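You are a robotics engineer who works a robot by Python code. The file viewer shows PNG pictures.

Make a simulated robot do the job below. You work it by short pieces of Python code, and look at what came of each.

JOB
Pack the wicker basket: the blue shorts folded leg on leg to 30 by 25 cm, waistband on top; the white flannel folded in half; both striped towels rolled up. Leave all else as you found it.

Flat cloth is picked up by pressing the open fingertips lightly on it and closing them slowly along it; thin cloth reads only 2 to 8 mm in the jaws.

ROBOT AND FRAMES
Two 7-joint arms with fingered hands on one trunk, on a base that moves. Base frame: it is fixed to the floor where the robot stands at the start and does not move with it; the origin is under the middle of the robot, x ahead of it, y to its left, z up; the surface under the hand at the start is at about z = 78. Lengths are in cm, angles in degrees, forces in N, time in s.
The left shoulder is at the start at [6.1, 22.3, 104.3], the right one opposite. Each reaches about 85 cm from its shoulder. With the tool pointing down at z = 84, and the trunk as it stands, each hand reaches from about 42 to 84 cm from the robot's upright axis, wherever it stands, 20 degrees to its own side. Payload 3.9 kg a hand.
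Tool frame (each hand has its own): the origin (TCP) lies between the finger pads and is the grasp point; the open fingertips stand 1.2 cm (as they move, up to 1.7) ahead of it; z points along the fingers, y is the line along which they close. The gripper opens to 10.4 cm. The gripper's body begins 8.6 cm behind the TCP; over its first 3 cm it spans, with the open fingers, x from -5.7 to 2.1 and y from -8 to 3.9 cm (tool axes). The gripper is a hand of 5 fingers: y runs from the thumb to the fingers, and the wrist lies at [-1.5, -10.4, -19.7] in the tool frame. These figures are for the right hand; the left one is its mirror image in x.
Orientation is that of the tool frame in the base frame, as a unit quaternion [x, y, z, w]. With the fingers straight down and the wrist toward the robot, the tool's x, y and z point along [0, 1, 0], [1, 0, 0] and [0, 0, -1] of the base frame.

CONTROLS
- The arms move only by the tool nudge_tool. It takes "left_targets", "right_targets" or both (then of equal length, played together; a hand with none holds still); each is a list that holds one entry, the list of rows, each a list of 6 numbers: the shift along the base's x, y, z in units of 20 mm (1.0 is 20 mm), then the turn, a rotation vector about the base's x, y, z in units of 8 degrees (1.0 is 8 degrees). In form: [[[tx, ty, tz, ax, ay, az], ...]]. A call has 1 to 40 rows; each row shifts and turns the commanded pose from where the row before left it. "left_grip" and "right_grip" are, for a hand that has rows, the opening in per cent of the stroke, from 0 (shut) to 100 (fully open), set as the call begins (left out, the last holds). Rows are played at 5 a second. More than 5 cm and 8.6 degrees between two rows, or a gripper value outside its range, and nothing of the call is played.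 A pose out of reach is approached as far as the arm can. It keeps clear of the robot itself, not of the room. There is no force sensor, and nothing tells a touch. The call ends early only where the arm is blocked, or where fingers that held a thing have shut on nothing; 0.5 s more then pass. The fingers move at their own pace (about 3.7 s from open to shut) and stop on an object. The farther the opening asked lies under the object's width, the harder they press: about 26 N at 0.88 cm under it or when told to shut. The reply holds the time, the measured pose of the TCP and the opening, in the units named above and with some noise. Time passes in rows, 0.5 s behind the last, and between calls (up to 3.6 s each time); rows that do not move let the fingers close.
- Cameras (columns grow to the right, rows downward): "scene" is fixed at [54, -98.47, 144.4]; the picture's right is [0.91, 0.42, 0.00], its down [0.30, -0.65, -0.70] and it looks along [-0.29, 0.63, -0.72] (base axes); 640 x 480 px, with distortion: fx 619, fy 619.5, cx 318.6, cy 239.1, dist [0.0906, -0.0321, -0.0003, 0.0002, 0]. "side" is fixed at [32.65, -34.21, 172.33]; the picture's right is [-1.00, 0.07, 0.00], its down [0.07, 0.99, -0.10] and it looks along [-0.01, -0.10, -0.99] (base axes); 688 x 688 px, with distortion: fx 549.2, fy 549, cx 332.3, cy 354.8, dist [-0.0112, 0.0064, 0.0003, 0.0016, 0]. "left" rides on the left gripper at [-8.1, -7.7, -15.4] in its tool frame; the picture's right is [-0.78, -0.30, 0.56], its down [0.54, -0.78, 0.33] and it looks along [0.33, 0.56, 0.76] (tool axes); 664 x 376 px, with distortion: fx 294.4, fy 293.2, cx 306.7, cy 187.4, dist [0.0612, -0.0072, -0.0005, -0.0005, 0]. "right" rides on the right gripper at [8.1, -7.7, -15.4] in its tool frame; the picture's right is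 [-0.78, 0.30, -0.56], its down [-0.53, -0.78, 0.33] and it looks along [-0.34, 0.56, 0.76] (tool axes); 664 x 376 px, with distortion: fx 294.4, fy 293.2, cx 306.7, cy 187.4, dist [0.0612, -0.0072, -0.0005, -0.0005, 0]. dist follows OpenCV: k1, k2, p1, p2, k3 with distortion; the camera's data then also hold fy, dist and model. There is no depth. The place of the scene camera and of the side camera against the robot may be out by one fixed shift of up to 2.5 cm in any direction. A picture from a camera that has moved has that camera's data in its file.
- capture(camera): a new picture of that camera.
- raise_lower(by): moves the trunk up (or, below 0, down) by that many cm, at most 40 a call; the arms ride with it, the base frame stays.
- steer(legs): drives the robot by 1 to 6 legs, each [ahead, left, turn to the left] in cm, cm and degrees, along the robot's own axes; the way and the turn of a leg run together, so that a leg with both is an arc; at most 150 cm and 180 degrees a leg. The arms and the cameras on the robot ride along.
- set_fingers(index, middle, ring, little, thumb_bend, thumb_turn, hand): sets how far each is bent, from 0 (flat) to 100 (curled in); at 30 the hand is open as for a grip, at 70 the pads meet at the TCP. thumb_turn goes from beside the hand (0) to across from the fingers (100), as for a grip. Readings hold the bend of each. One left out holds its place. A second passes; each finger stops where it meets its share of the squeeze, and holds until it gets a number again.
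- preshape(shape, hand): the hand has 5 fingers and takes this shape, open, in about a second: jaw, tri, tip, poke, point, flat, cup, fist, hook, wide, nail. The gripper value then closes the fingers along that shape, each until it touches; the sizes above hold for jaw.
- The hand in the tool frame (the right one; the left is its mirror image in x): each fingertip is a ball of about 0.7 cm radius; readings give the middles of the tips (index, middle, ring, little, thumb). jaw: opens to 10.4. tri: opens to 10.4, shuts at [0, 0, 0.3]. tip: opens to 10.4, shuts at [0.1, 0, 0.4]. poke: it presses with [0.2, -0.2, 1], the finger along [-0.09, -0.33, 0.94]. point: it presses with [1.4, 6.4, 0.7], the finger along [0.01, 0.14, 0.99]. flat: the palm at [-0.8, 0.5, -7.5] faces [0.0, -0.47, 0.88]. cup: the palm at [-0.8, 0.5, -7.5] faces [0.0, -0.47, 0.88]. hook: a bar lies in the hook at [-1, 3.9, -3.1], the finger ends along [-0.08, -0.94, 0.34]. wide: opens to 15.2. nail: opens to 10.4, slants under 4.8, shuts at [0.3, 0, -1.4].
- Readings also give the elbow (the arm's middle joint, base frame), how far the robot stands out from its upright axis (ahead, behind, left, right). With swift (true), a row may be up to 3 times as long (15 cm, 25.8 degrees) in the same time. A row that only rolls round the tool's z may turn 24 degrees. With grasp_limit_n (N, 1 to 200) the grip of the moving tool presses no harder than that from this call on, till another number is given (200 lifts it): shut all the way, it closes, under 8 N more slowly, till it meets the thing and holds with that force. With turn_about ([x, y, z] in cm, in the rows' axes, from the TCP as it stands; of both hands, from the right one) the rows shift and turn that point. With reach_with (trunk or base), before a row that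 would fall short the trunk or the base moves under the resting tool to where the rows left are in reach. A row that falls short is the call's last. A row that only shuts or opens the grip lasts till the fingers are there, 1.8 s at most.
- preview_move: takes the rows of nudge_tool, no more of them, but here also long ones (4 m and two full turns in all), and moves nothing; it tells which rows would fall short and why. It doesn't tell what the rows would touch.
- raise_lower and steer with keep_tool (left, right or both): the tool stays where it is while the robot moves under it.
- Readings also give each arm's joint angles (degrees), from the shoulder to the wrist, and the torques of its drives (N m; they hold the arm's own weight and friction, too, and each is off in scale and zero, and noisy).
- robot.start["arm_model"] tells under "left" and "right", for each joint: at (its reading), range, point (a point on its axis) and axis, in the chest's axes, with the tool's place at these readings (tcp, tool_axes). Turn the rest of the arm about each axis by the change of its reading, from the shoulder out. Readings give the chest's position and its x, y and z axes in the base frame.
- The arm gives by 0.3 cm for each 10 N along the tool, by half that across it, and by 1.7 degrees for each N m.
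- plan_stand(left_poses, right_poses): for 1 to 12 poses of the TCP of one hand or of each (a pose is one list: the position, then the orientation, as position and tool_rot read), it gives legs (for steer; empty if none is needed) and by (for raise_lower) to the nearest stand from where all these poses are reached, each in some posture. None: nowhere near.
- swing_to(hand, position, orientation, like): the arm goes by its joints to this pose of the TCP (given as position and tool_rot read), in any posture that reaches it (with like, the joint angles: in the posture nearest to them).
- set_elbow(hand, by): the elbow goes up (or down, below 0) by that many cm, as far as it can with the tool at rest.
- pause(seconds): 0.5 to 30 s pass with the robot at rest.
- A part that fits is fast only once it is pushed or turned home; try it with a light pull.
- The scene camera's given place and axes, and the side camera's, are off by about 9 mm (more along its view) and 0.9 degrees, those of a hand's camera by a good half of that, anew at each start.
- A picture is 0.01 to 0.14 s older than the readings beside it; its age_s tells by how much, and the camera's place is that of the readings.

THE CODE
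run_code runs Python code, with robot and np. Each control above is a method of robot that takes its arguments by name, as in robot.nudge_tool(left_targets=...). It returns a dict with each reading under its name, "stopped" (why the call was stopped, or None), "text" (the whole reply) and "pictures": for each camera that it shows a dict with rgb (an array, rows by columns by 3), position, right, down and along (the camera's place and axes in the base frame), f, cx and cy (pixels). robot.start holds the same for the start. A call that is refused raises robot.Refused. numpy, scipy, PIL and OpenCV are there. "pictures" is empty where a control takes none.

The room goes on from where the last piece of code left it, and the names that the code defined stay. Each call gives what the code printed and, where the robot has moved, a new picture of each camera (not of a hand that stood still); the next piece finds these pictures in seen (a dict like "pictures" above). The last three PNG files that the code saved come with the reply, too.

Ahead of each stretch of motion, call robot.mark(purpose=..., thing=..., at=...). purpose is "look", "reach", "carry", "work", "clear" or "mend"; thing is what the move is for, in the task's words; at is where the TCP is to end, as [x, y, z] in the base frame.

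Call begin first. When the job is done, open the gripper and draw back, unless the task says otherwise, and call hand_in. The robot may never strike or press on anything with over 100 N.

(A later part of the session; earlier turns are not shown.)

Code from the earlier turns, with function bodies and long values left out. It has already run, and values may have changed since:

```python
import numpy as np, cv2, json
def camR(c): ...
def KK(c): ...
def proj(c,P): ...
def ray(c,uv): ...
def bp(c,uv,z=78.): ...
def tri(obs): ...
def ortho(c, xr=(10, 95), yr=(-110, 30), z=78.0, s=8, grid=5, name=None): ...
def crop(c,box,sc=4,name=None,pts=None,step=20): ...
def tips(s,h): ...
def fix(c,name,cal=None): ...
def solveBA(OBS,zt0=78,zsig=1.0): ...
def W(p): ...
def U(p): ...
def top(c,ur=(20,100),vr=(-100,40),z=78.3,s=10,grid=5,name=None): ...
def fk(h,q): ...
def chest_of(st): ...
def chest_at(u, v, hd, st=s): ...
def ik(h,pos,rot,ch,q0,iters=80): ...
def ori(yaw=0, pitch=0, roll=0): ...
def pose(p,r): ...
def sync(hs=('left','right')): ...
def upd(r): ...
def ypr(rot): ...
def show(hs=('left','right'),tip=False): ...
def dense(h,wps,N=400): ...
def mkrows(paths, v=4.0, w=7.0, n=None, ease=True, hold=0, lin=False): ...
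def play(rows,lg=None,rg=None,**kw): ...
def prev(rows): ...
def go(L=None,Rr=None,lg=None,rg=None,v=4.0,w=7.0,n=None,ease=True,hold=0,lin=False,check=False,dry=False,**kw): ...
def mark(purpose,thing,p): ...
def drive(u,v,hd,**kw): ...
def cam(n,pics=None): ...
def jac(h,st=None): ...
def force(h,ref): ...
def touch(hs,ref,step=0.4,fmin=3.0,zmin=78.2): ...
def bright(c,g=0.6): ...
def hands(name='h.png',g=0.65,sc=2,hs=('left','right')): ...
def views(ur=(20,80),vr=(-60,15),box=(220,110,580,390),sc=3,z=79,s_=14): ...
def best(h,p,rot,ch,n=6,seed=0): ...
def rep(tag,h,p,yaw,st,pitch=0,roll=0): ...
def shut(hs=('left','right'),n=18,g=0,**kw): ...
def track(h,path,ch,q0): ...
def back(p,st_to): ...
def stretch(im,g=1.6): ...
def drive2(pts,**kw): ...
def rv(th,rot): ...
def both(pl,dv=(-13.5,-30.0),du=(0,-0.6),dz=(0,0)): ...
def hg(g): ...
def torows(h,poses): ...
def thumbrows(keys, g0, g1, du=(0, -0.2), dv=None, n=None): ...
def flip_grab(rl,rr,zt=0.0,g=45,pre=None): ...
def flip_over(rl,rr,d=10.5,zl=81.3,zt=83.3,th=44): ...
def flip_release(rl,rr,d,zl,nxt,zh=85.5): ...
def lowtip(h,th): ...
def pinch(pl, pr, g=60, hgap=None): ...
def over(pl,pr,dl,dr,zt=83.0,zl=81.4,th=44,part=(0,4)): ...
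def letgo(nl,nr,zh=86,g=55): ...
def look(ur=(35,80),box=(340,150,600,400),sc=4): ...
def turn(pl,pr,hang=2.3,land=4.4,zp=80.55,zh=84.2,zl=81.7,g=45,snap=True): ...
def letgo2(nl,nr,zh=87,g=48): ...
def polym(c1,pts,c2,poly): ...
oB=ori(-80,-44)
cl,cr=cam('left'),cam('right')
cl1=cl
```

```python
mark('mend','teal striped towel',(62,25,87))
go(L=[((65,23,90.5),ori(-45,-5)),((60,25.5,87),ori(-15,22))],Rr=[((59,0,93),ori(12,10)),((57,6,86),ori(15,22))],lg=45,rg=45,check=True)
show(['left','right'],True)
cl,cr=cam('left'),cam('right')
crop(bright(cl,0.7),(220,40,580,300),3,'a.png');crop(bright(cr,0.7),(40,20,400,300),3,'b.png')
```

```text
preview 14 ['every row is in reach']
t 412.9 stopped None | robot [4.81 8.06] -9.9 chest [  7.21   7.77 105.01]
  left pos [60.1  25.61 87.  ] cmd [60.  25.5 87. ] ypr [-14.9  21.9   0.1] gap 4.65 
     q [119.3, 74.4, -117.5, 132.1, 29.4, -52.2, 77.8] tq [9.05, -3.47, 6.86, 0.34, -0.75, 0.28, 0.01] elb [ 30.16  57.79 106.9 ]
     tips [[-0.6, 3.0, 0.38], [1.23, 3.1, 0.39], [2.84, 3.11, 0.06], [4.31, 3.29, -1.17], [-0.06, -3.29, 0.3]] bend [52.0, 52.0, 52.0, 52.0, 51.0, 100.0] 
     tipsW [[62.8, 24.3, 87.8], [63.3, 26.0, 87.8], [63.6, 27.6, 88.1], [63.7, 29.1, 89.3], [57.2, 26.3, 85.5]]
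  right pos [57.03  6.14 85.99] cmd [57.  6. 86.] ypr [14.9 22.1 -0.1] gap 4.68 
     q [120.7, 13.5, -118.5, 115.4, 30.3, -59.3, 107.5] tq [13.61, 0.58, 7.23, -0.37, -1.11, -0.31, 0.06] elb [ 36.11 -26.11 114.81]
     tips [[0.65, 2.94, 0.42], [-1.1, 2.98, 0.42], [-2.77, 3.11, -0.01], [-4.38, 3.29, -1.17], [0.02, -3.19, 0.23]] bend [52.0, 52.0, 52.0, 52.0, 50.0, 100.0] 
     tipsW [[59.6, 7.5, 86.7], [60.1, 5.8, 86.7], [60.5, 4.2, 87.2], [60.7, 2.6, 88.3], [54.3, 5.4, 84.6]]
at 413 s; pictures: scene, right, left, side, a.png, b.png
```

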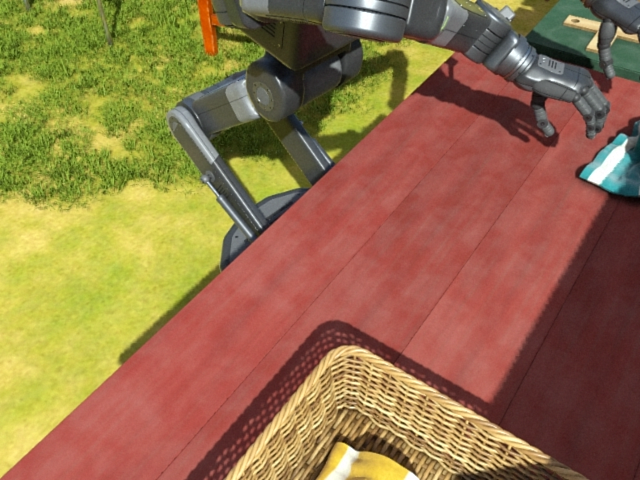

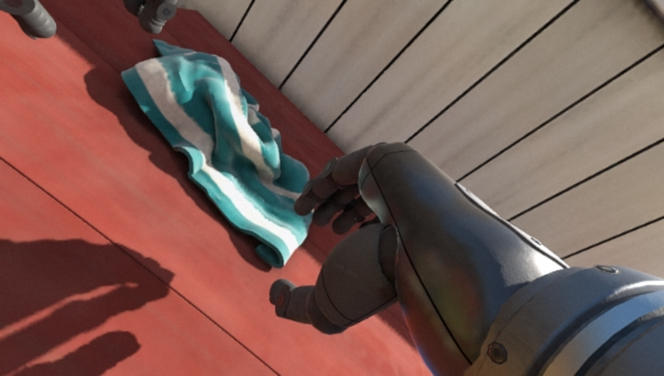

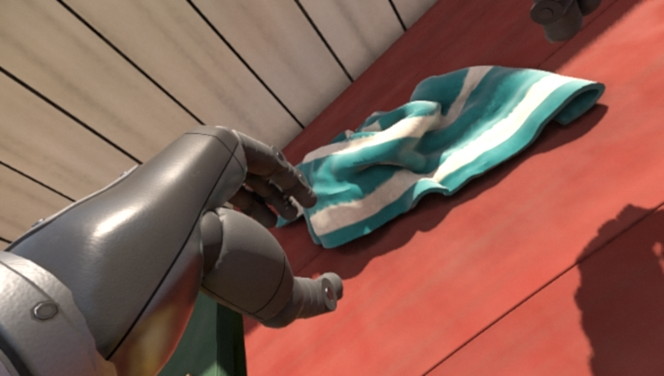

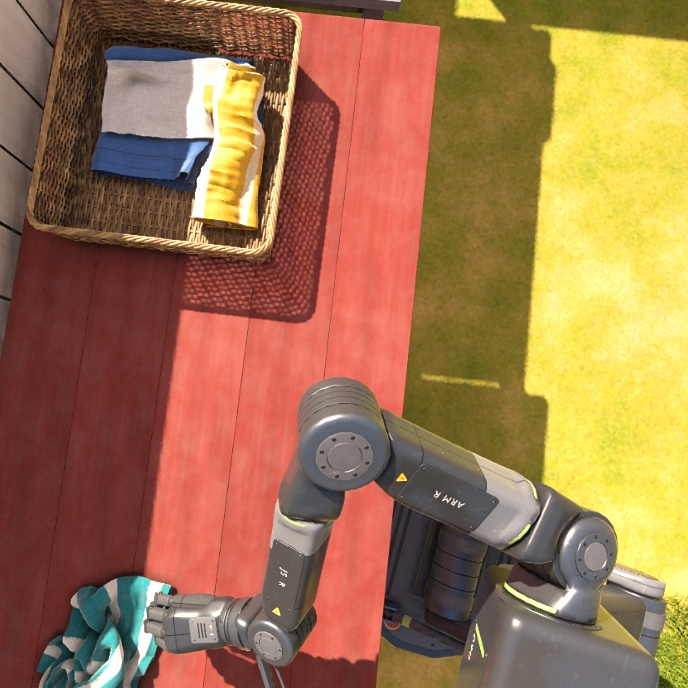

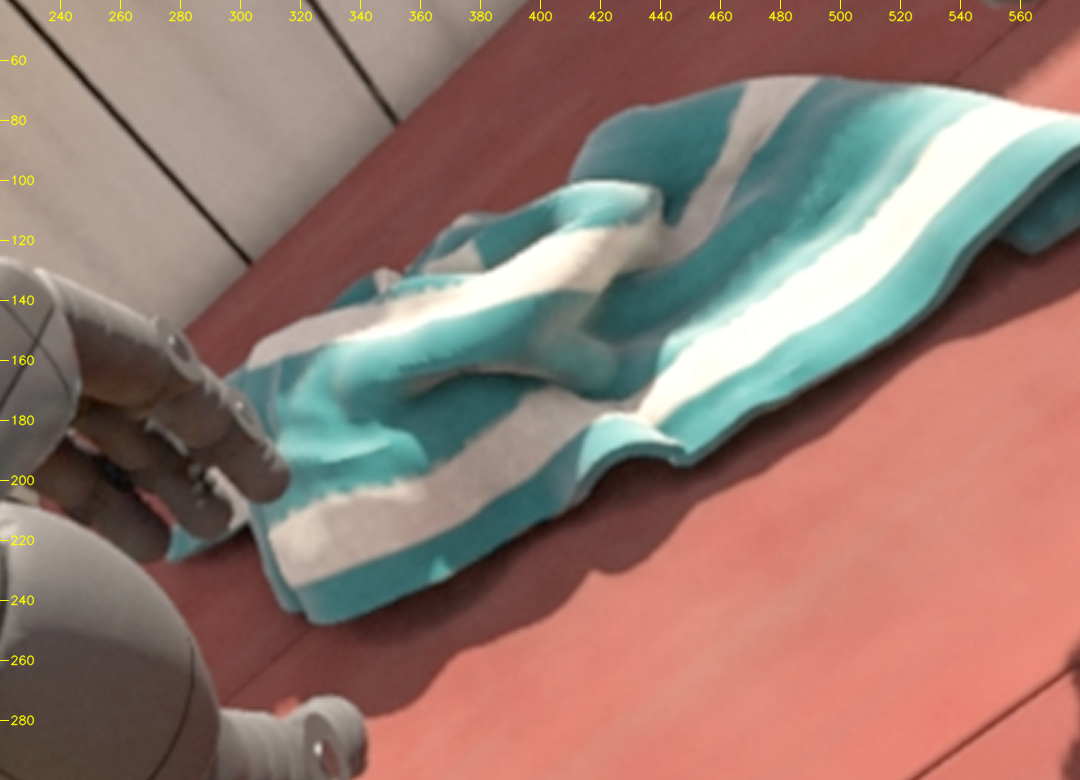

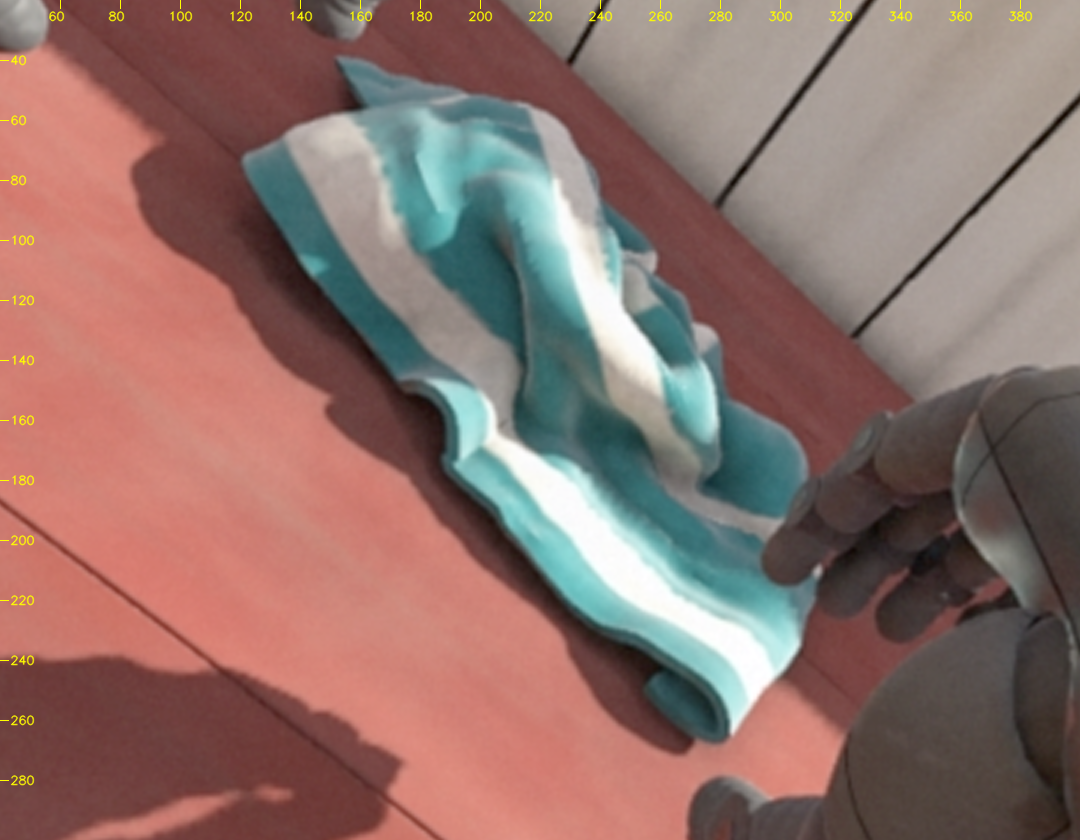

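```python
for nm,a,b,c_ in [('Bend',(326,247),(122,74),(396,260)),('spot',(367,230),(145,108),(395,222)),('stripeL',(319,236),(136,64),(383,267)),('stripeL2',(310,220),(160,57),(361,274)),('kink',(448,194),(192,174),(392,144)),('A',(563,124),(256,248),None),('fold',(604,88),(279,266),(370,12))]:
    obs=[(cl,a),(cr,b)]+([(cl1,c_)] if c_ else [])
    P,e=tri(obs);print(nm,U(P).round(2),np.round(e,2))
print(U(bp(cl,(318,243),79)),U(bp(cl1,(368,278),79.5)))
polym(cr,[(240,228),(255,235),(270,245),(278,255),(220,208),(160,128),(175,147),(186,152)],cl,[(326,247),(367,233),(408,210),(430,191),(448,194),(490,170),(530,140),(555,113),(580,92),(600,83),(604,88)])
```

```text
Bend [65.8  26.63 80.4 ] [0.27 0.1  0.18]
spot [64.79 23.03 79.89] [0.06 0.05 0.05]
stripeL [66.96 26.65 81.23] [0.15 0.13 0.08]
stripeL2 [68.95 26.44 82.11] [0.34 0.39 0.07]
kink [62.97 16.06 79.03] [0.18 0.18 0.04]
A [61.59  7.34 78.65] [0.12 0.12]
fold [61.34  4.51 79.23] [0.13 0.25 0.22]
[[68.83 27.9  79.  ]] [[69.04 28.   79.5 ]]
(240, 228) [532. 138.] [61.6  9.6 79.4] 0.0
(255, 235) [551. 117.] [61.2  8.3 80.3] 0.01
(270, 245) [594.  86.] [59.2  7.2 82.4] 0.0
(278, 255) [580.  92.] [61.8  5.5 79.7] 0.0
(220, 208) [511. 154.] [60.6 12.  80.6] 0.0
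(160, 128) [501. 162.] [54.5 16.3 87.9] 0.0
(175, 147) [417. 202.] [63.1 18.4 80.2] 0.0
(186, 152) [533. 136.] [54.6 14.7 87.7] 0.0
at 413 s; pictures: none, as the robot has not moved
```

```python
oL,oR=ori(-15,36),ori(10,30)
mark('reach','teal striped towel',(66.5,24.3,81.4))
go(L=[((63.5,25.1,82),oL),((66.4,24.3,80.85),oL)],Rr=[((60.5,5.8,82),oR),((62.9,6.1,80.75),oR)],lg=36,rg=36,v=1.5,check=True)
show(['left','right'],True)
hands(g=0.7,name='h0.png',sc=2)
go(L=[((66.5,24.3,81.4),oL)],Rr=[((63.0,6.1,80.9),oR)],lg=0,rg=0,n=8,ease=False,hold=1)
go(L=[((63.5,24.6,86),ori(-15,30))],Rr=[((61.5,5.0,85.5),oR)],v=1.5)
show(['left','right'],True)
hands(g=0.7)
```

```text
preview 8 ['every row is in reach']
t 415.7 stopped None | robot [4.81 8.06] -9.9 chest [  7.26   7.75 104.97]
  left pos [66.41 24.31 80.81] cmd [66.4  24.3  80.85] ypr [-14.9  35.9   0.1] gap 3.78 
     q [99.9, 66.2, -117.1, 119.6, -12.2, -48.5, 106.4] tq [10.12, -0.46, 7.01, 1.83, -0.91, -0.32, 0.08] elb [ 34.4   55.22 103.3 ]
     tips [[-0.67, 2.63, 0.43], [1.09, 2.61, 0.34], [2.81, 2.6, 0.01], [4.29, 2.99, -1.16], [-0.02, -2.66, 0.3]] bend [56.0, 56.0, 56.0, 55.0, 56.0, 100.0] 
     tipsW [[68.5, 23.0, 82.0], [68.9, 24.8, 82.1], [69.2, 26.5, 82.3], [69.2, 28.0, 83.5], [64.5, 24.8, 79.0]]
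  right pos [62.89  6.05 80.75] cmd [62.9   6.1  80.75] ypr [ 9.9 29.8  0.1] gap 3.84 
     q [104.3, 11.9, -115.9, 103.4, 12.7, -64.1, 108.2] tq [15.21, 0.17, 7.67, 0.61, -1.2, -0.22, 0.0] elb [ 38.14 -25.54 105.8 ]
     tips [[0.58, 2.63, 0.4], [-1.13, 2.46, 0.29], [-2.81, 2.56, -0.02], [-4.27, 2.81, -1.28], [0.0, -2.59, 0.33]] bend [56.0, 56.0, 55.0, 56.0, 56.0, 100.0] 
     tipsW [[65.2, 7.0, 81.7], [65.3, 5.3, 81.7], [65.6, 3.7, 82.0], [65.4, 2.2, 83.2], [60.8, 5.7, 79.2]]
t 421.4 stopped None | robot [4.81 8.06] -9.9 chest [  7.25   7.75 104.99]
  left pos [63.53 24.58 85.98] cmd [63.5 24.6 86. ] ypr [-14.8  30.   -0.3] gap 0.0 
     q [113.7, 70.8, -119.1, 127.7, 10.6, -49.1, 91.2] tq [10.26, -1.66, 7.29, 1.05, -0.8, -0.01, 0.02] elb [ 32.09  56.72 106.3 ]
     tips [[-0.67, 0.61, 0.5], [1.12, 0.06, 0.25], [2.84, 0.43, 0.02], [4.31, 0.56, -1.2], [0.01, -0.17, 0.23]] bend [68.0, 71.0, 71.0, 71.0, 70.0, 100.0] 
     tipsW [[64.1, 23.7, 85.9], [64.0, 25.6, 85.8], [64.6, 27.2, 86.2], [64.5, 28.8, 87.3], [63.5, 24.6, 85.7]]
  right pos [61.54  4.96 85.54] cmd [61.5  5.  85.5] ypr [10.  29.7  0. ] gap 0.0 
     q [110.5, 15.3, -113.7, 109.8, 18.6, -65.5, 105.9] tq [14.87, -0.23, 7.57, 0.25, -1.3, -0.31, 0.08] elb [ 37.13 -27.25 109.3 ]
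     tips [[0.68, 0.44, 0.47], [-1.36, 0.25, 0.41], [-2.78, -0.01, 0.11], [-4.36, 0.12, -1.23], [-0.05, -0.38, 0.42]] bend [67.0, 70.0, 72.0, 72.0, 70.0, 100.0] 
     tipsW [[62.0, 5.7, 85.4], [62.2, 3.7, 85.3], [62.1, 2.2, 85.4], [61.8, 0.6, 86.7], [61.4, 4.9, 85.0]]
at 421 s; pictures: scene, right, left, side, h0.png, h.png
```

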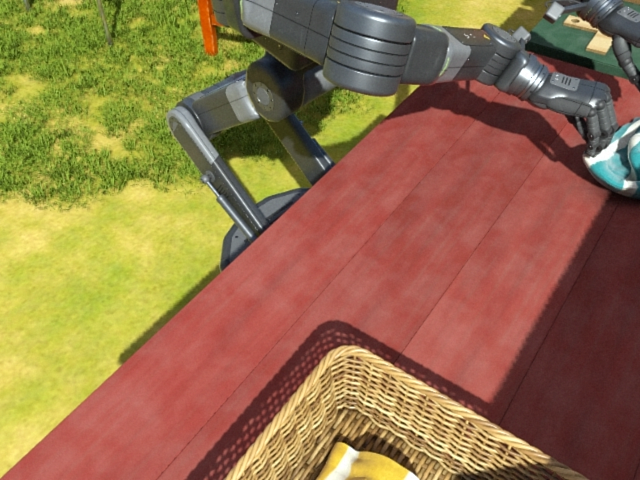

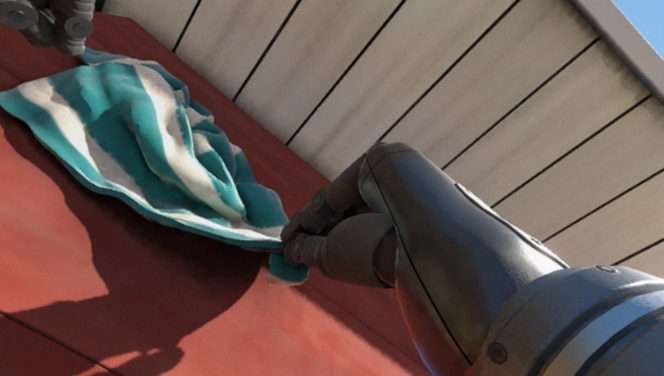

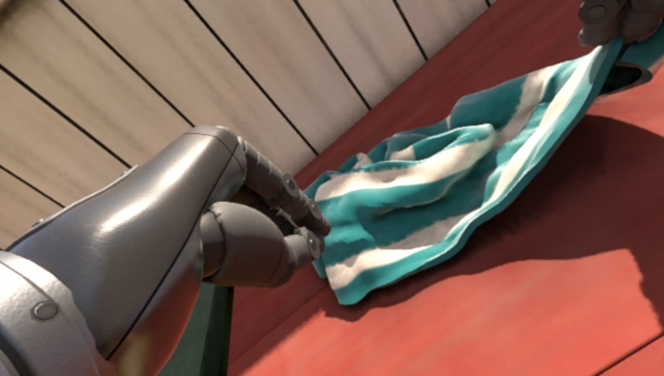

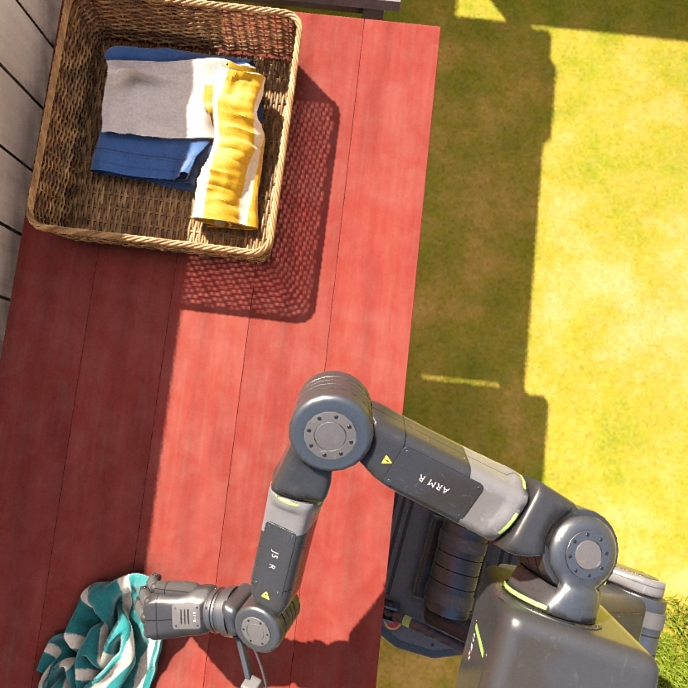

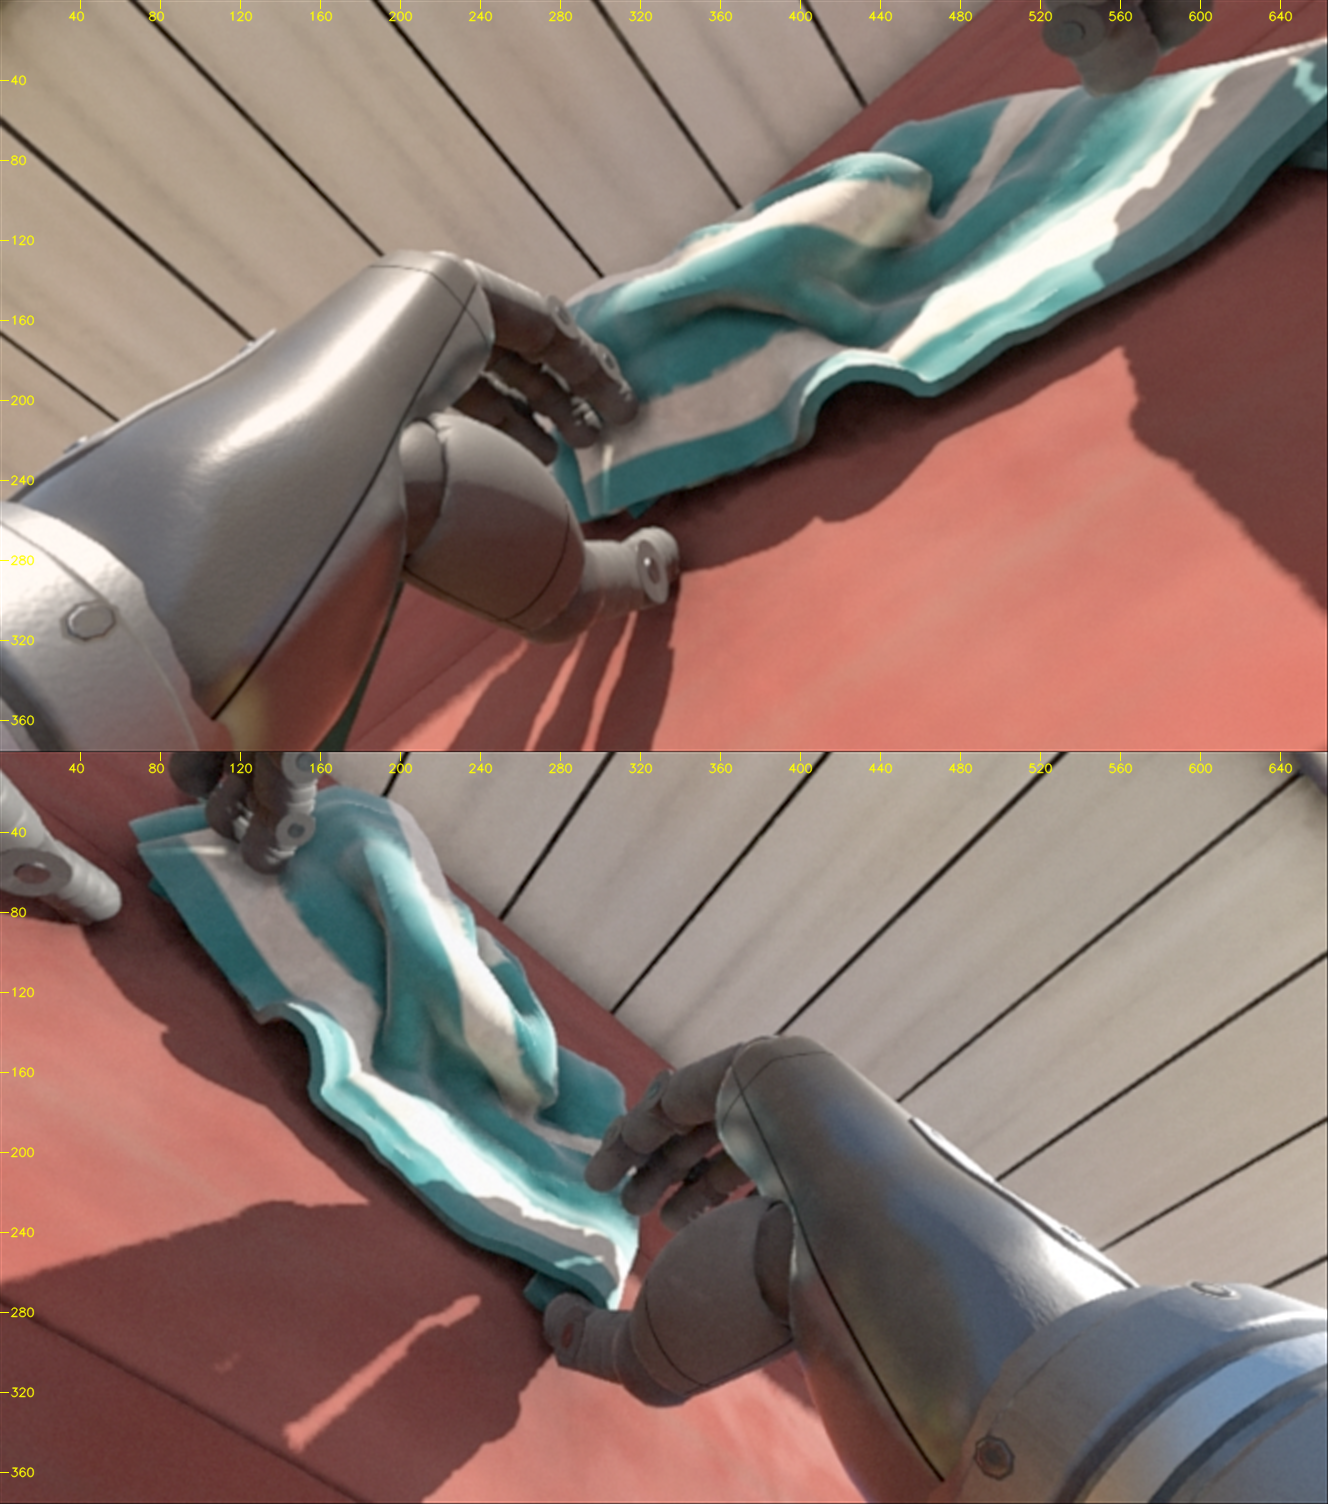

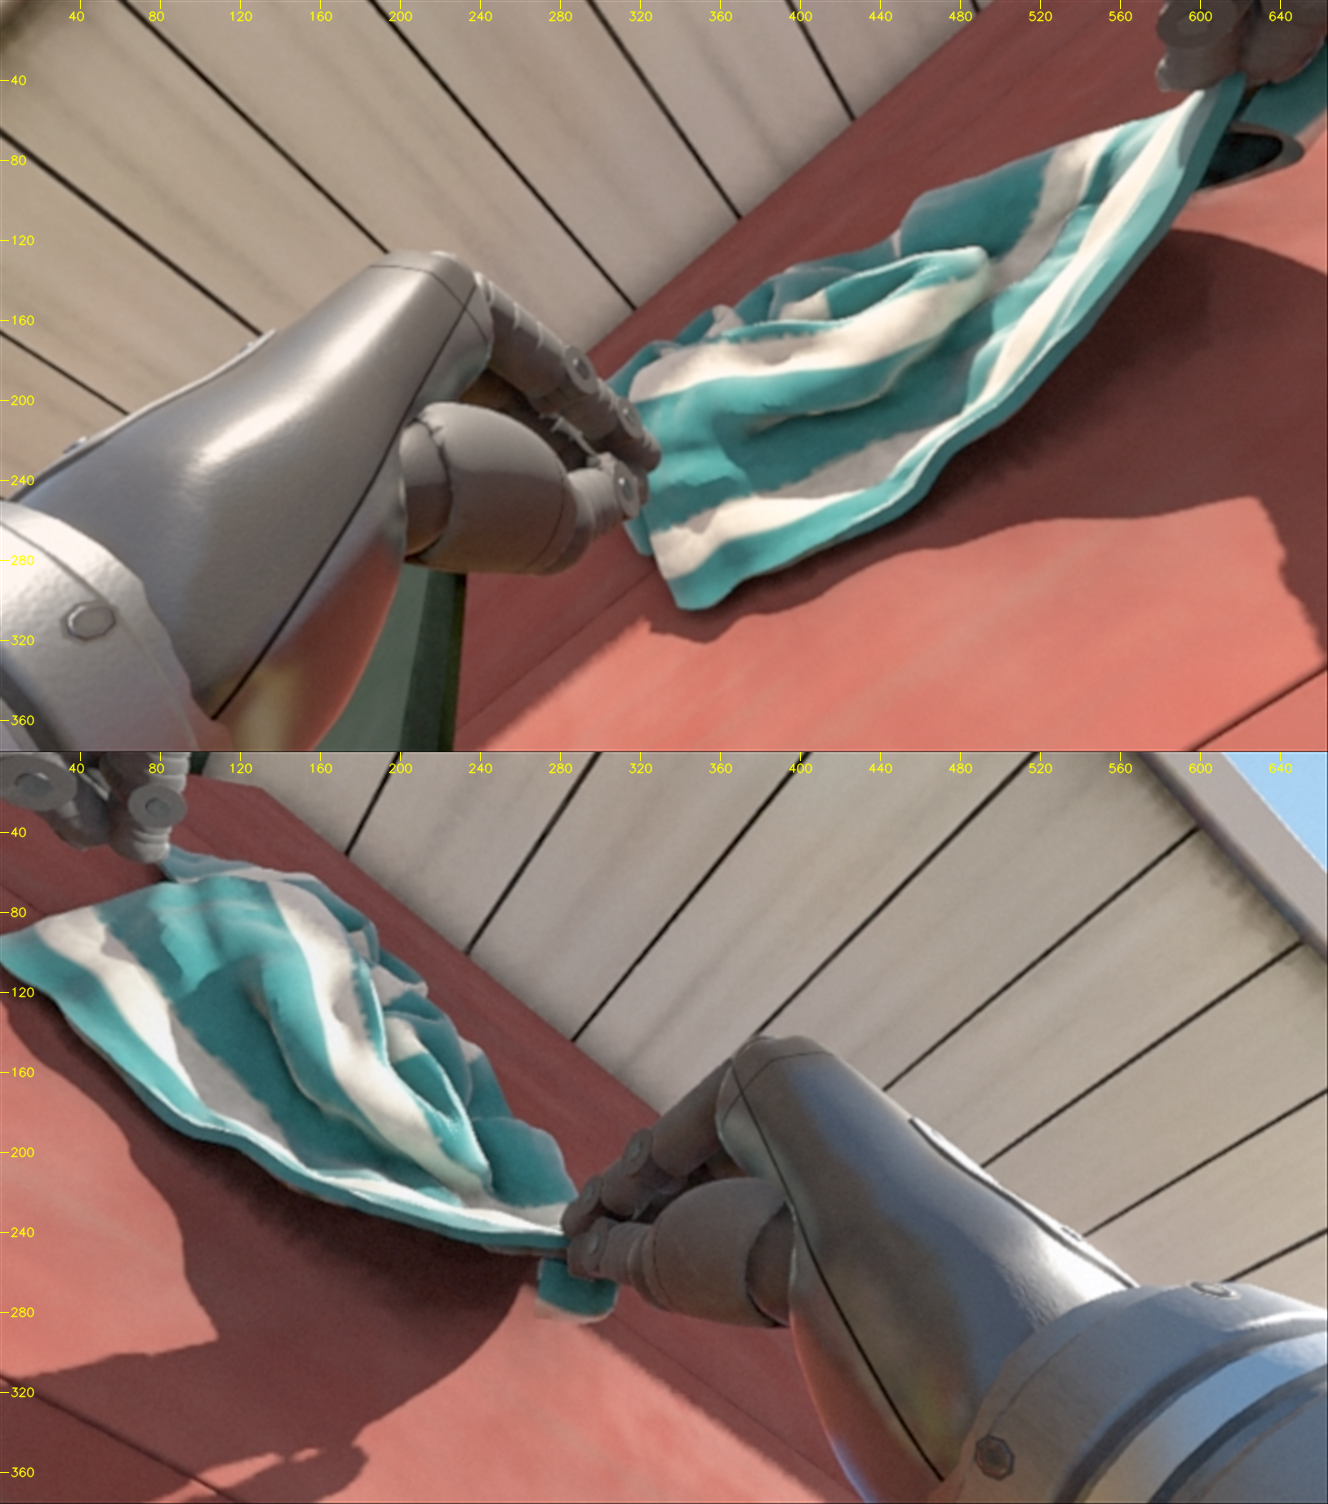

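```python
cl,cr=cam('left'),cam('right')
crop(bright(cr,0.55),(240,190,350,300),8,'a.png');crop(bright(cl,0.55),(554,0,664,110),8,'b.png');crop(cam('scene'),(560,100,640,210),8,'c.png')
for nm,a,b in [('Bend',(341,304),(0,93)),('sL',(336,289),(17,85)),('sL2',(325,266),(47,78)),('e',(363,290),(22,122)),('k',(459,248),(110,187))]:
    P,e=tri([(cl,a),(cr,b)]);print(nm,U(P).round(2),np.round(e,2))
for p in[(341,304),(353,303),(363,291),(400,275),(322,276)]:print(p,U(bp(cl,p,78.6)).round(1),U(bp(cl,p,79.6)).round(1))
```

```text
Bend [65.37 26.94 78.61] [0.08 0.08]
sL [65.77 26.46 79.7 ] [0.06 0.06]
sL2 [67.73 26.31 80.4 ] [0.09 0.09]
e [65.35 24.96 77.96] [0.21 0.21]
k [63.26 17.48 78.57] [0.4 0.4]
(341, 304) [[65.3 26.9 78.6]] [[64.2 26.6 79.6]]
(353, 303) [[64.6 26.  78.6]] [[63.6 25.7 79.6]]
(363, 291) [[64.9 24.9 78.6]] [[63.9 24.6 79.6]]
(400, 275) [[63.9 21.9 78.6]] [[63.  21.8 79.6]]
(322, 276) [[69.4 27.6 78.6]] [[68.1 27.2 79.6]]
at 421 s; pictures: a.png, b.png, c.png
```

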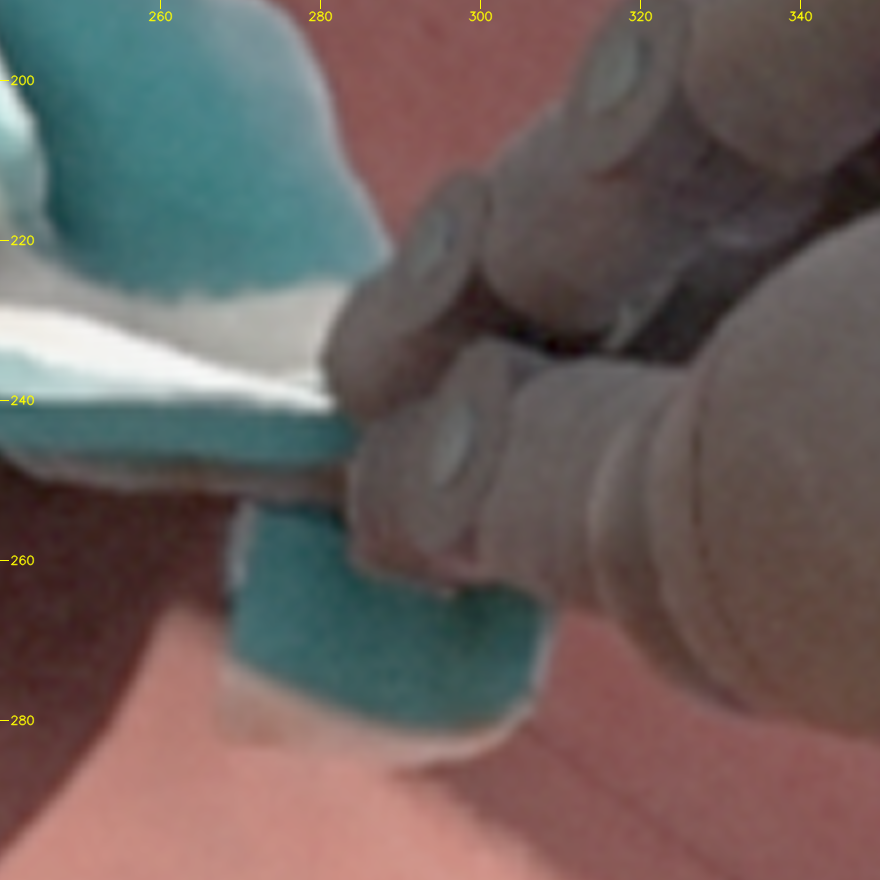

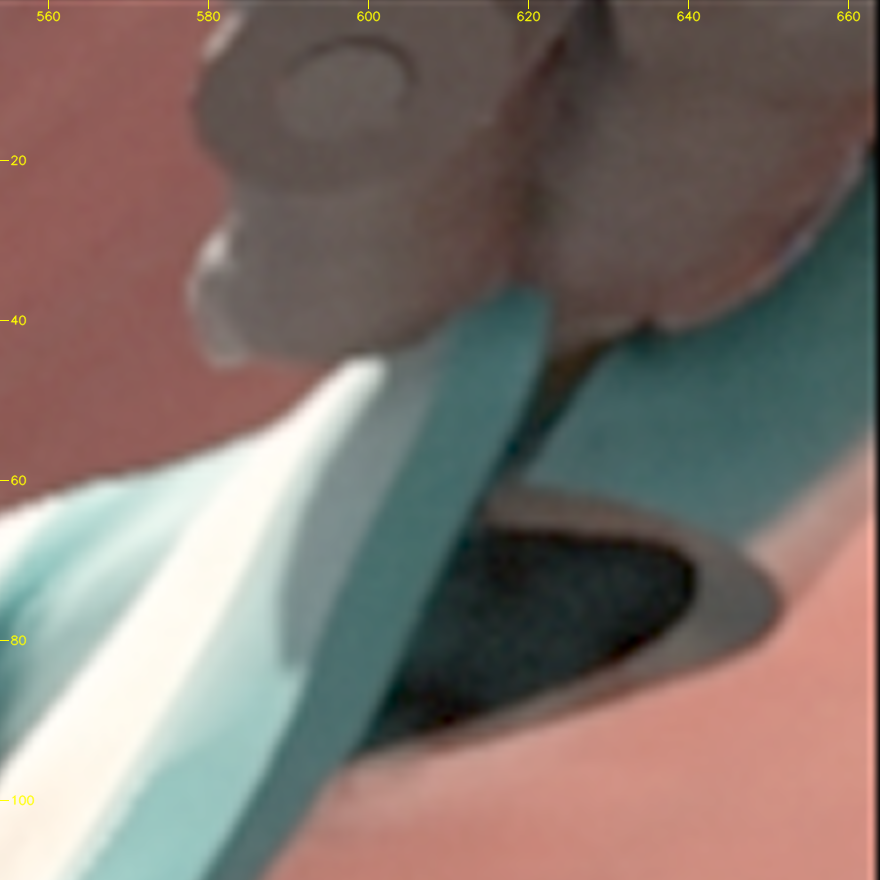

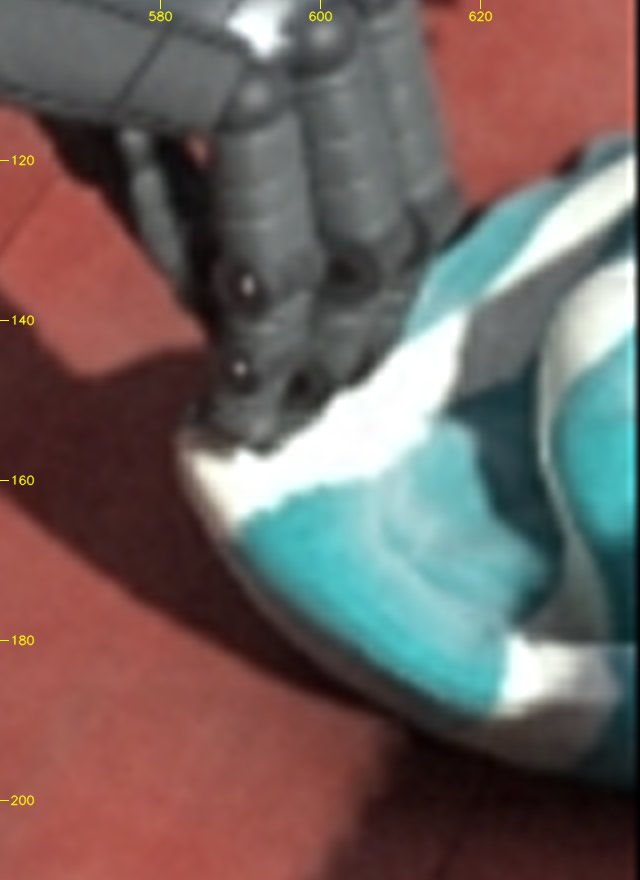

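```python
show()
```

```text
t 421.4 stopped None | robot [4.81 8.06] -9.9 chest [  7.25   7.75 104.99]
  left pos [63.53 24.58 85.98] cmd [63.5 24.6 86. ] ypr [-14.8  30.   -0.3] gap 0.0 
     q [113.7, 70.8, -119.1, 127.7, 10.6, -49.1, 91.2] tq [10.26, -1.66, 7.29, 1.05, -0.8, -0.01, 0.02] elb [ 32.09  56.72 106.3 ]
  right pos [61.54  4.96 85.54] cmd [61.5  5.  85.5] ypr [10.  29.7  0. ] gap 0.0 
     q [110.5, 15.3, -113.7, 109.8, 18.6, -65.5, 105.9] tq [14.87, -0.23, 7.57, 0.25, -1.3, -0.31, 0.08] elb [ 37.13 -27.25 109.3 ]
at 421 s; pictures: none, as the robot has not moved
```

```python
show(tip=True)
c=cam('side');top(c,(45,95),(-10,40),s=18,name='o1.png',z=79.5)
crop(bright(cam('scene'),0.8),(480,100,640,300),6,'c1.png')
hands(g=0.7)
```

```text
t 421.4 stopped None | robot [4.81 8.06] -9.9 chest [  7.25   7.75 104.99]
  left pos [63.53 24.58 85.98] cmd [63.5 24.6 86. ] ypr [-14.8  30.   -0.3] gap 0.0 
     q [113.7, 70.8, -119.1, 127.7, 10.6, -49.1, 91.2] tq [10.26, -1.66, 7.29, 1.05, -0.8, -0.01, 0.02] elb [ 32.09  56.72 106.3 ]
     tips [[-0.67, 0.61, 0.5], [1.12, 0.06, 0.25], [2.84, 0.43, 0.02], [4.31, 0.56, -1.2], [0.01, -0.17, 0.23]] bend [68.0, 71.0, 71.0, 71.0, 70.0, 100.0] 
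     tipsW [[64.1, 23.7, 85.9], [64.0, 25.6, 85.8], [64.6, 27.2, 86.2], [64.5, 28.8, 87.3], [63.5, 24.6, 85.7]]
  right pos [61.54  4.96 85.54] cmd [61.5  5.  85.5] ypr [10.  29.7  0. ] gap 0.0 
     q [110.5, 15.3, -113.7, 109.8, 18.6, -65.5, 105.9] tq [14.87, -0.23, 7.57, 0.25, -1.3, -0.31, 0.08] elb [ 37.13 -27.25 109.3 ]
     tips [[0.68, 0.44, 0.47], [-1.36, 0.25, 0.41], [-2.78, -0.01, 0.11], [-4.36, 0.12, -1.23], [-0.05, -0.38, 0.42]] bend [67.0, 70.0, 72.0, 72.0, 70.0, 100.0] 
     tipsW [[62.0, 5.7, 85.4], [62.2, 3.7, 85.3], [62.1, 2.2, 85.4], [61.8, 0.6, 86.7], [61.4, 4.9, 85.0]]
at 421 s; pictures: o1.png, c1.png, h.png
```

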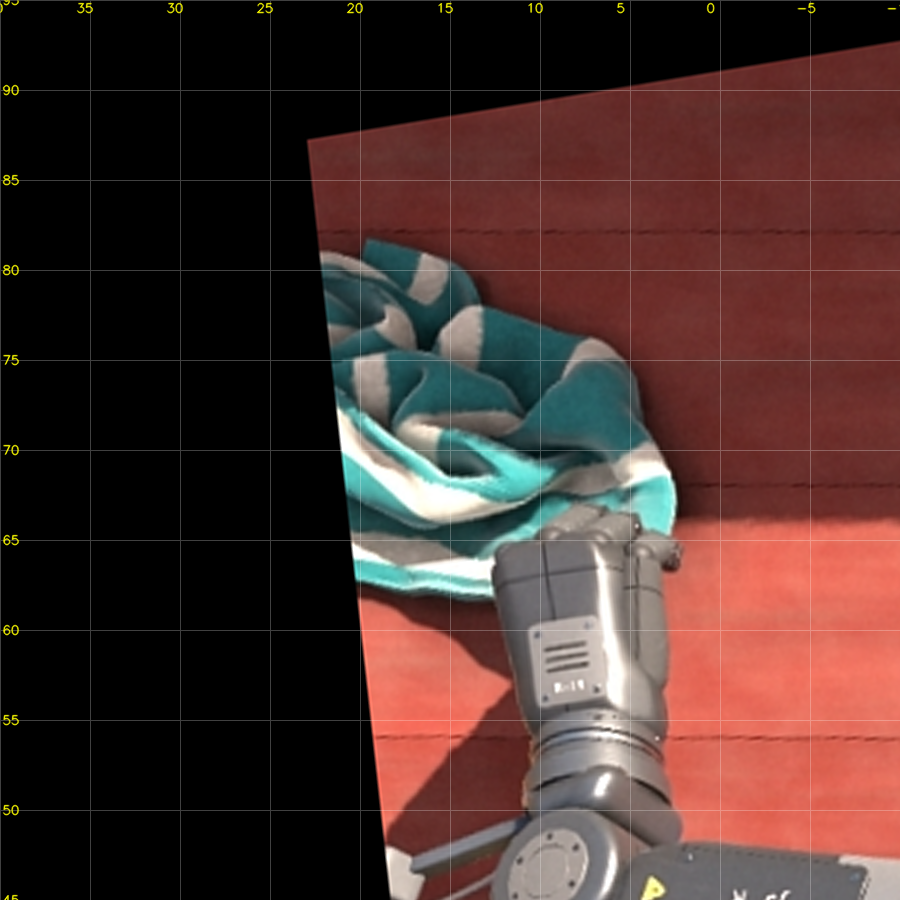

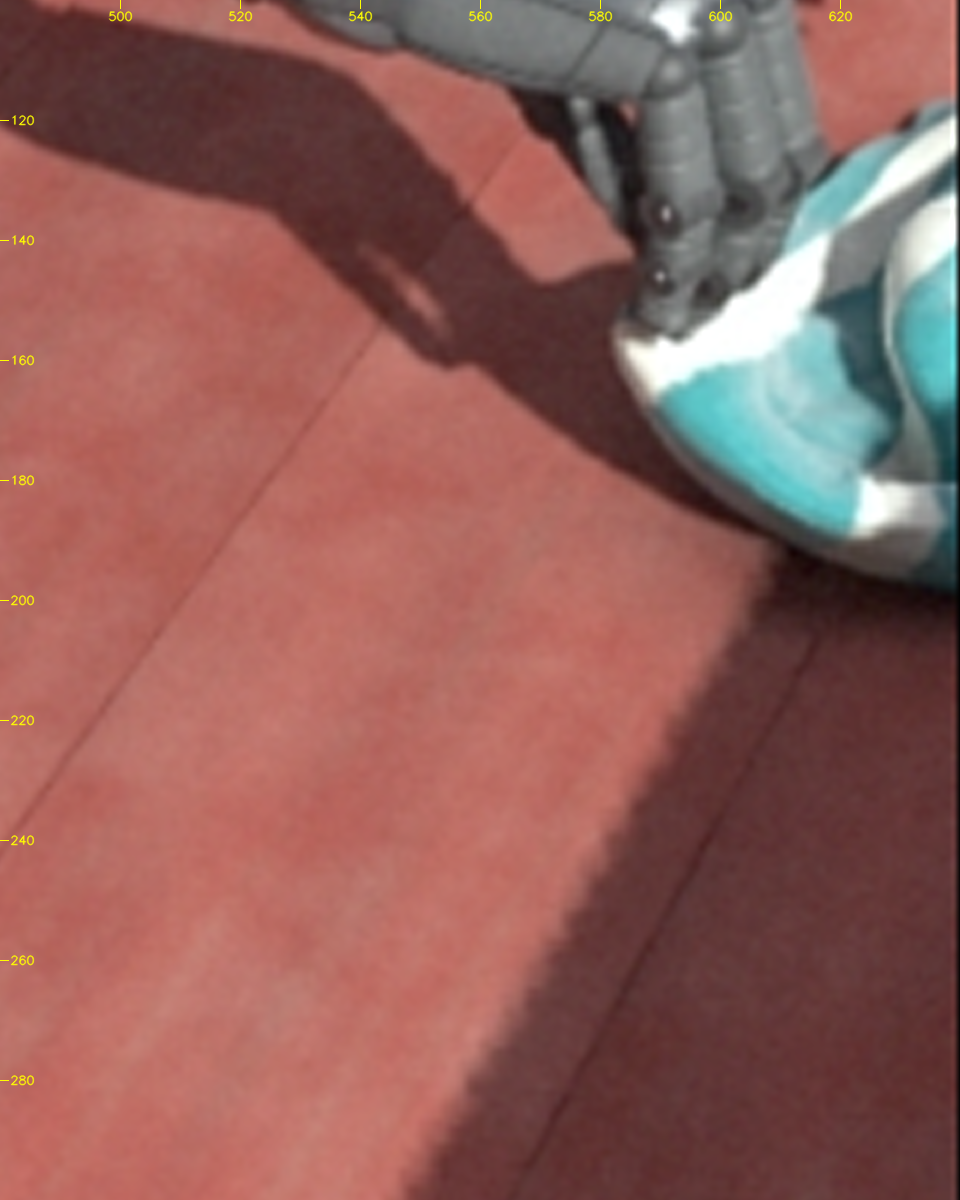

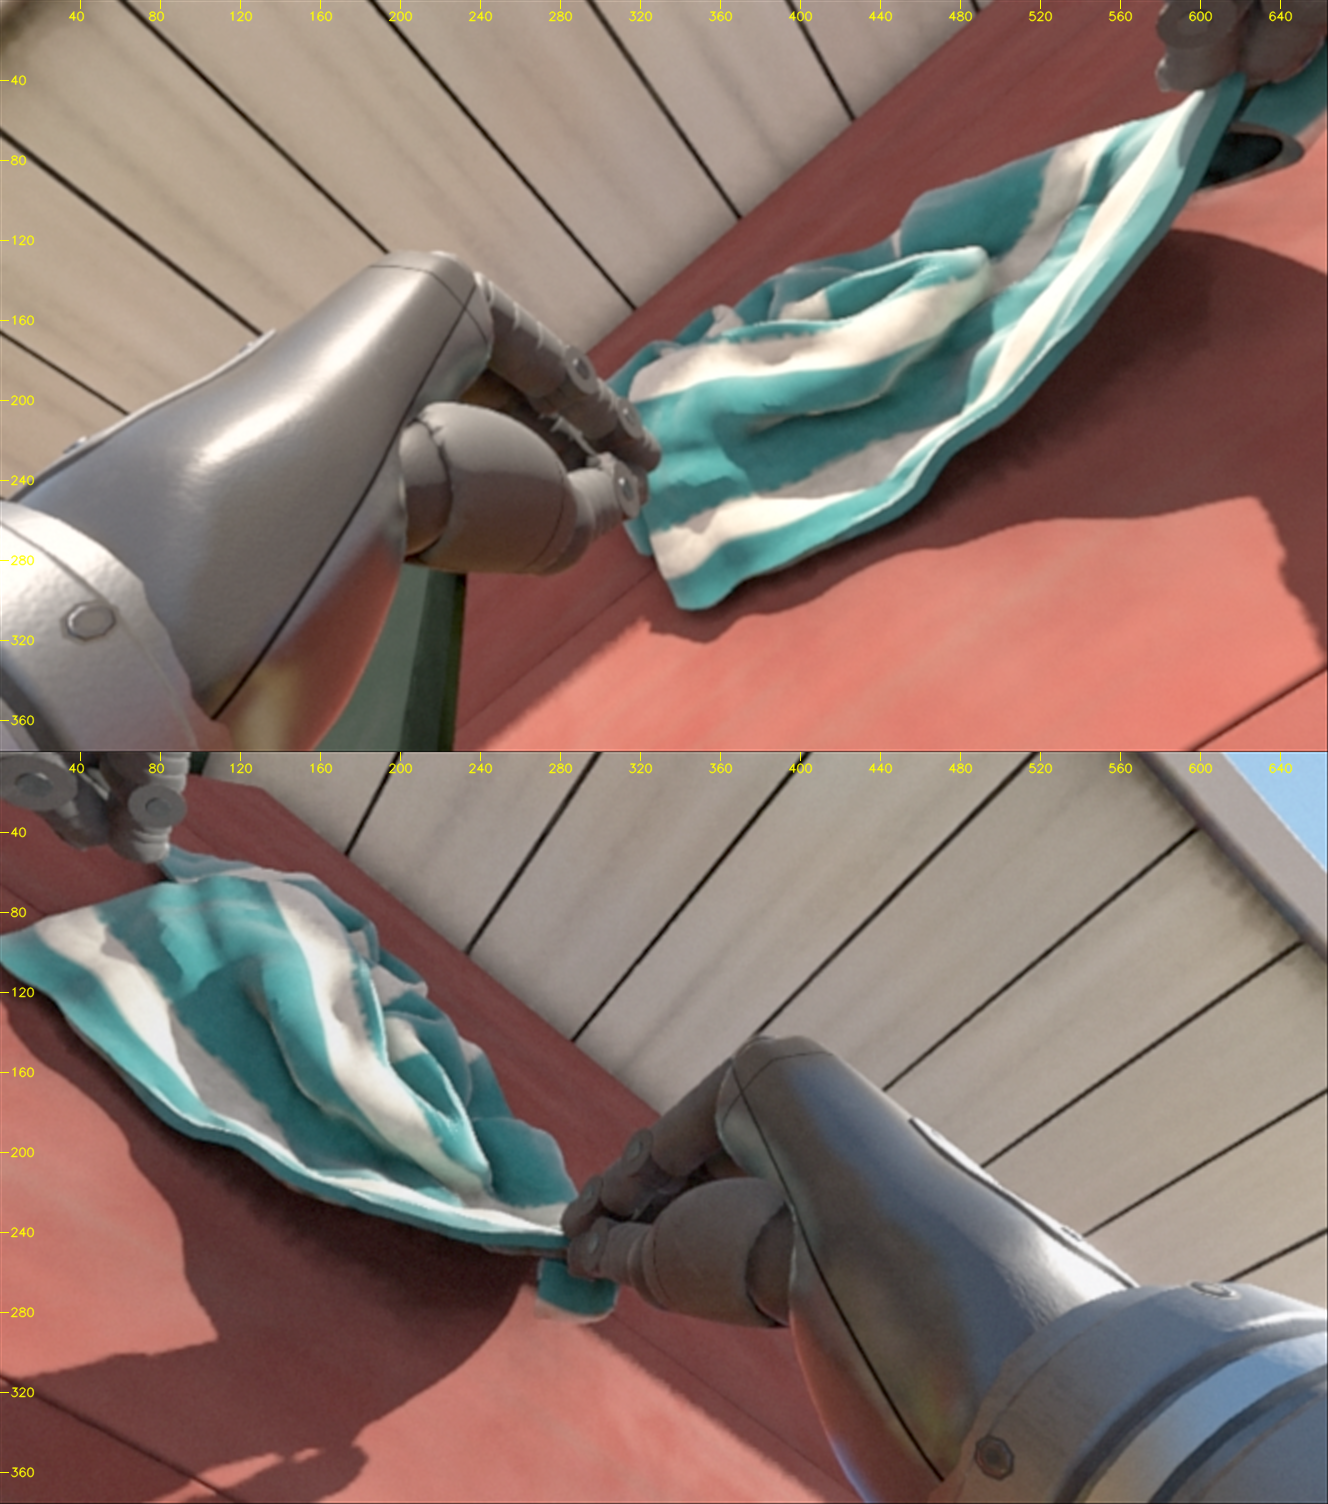

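```python
print(hg(40),hg(45))
mark('mend','teal striped towel',(66.3,23.5,79.4))
go(L=[((64.6,24.0,83.0),ori(-15,16)),((65.2,23.8,79.85),ori(-15,8))],lg=42,v=1.2,w=4,check=True)
show(['left'],tip=True)
hands(g=0.7)
```

```text
2.792 3.051
preview 8 ['every row is in reach']
t 423.6 stopped None | robot [4.8  8.06] -9.9 chest [  7.12   7.71 104.98]
  left pos [65.21 23.68 80.24] cmd [65.2  23.8  79.85] ypr [-15.2   8.4  -0.2] gap 4.34 
     q [116.0, 58.7, -121.5, 112.2, 45.1, -45.3, 71.9] tq [9.17, -2.16, 4.34, -0.18, -0.03, -0.11, -0.03] elb [ 37.12  52.56 108.4 ]
     tips [[-0.6, 2.9, 0.39], [1.15, 2.8, 0.44], [2.8, 3.0, 0.01], [4.32, 3.1, -1.14], [0.0, -2.95, 0.28]] bend [53.0, 54.0, 53.0, 53.0, 54.0, 100.0] 
     tipsW [[67.9, 22.3, 80.3], [68.2, 24.0, 80.2], [68.8, 25.6, 80.7], [69.1, 27.1, 81.8], [62.4, 24.4, 79.5]]
at 424 s; pictures: scene, left, side, h.png
```

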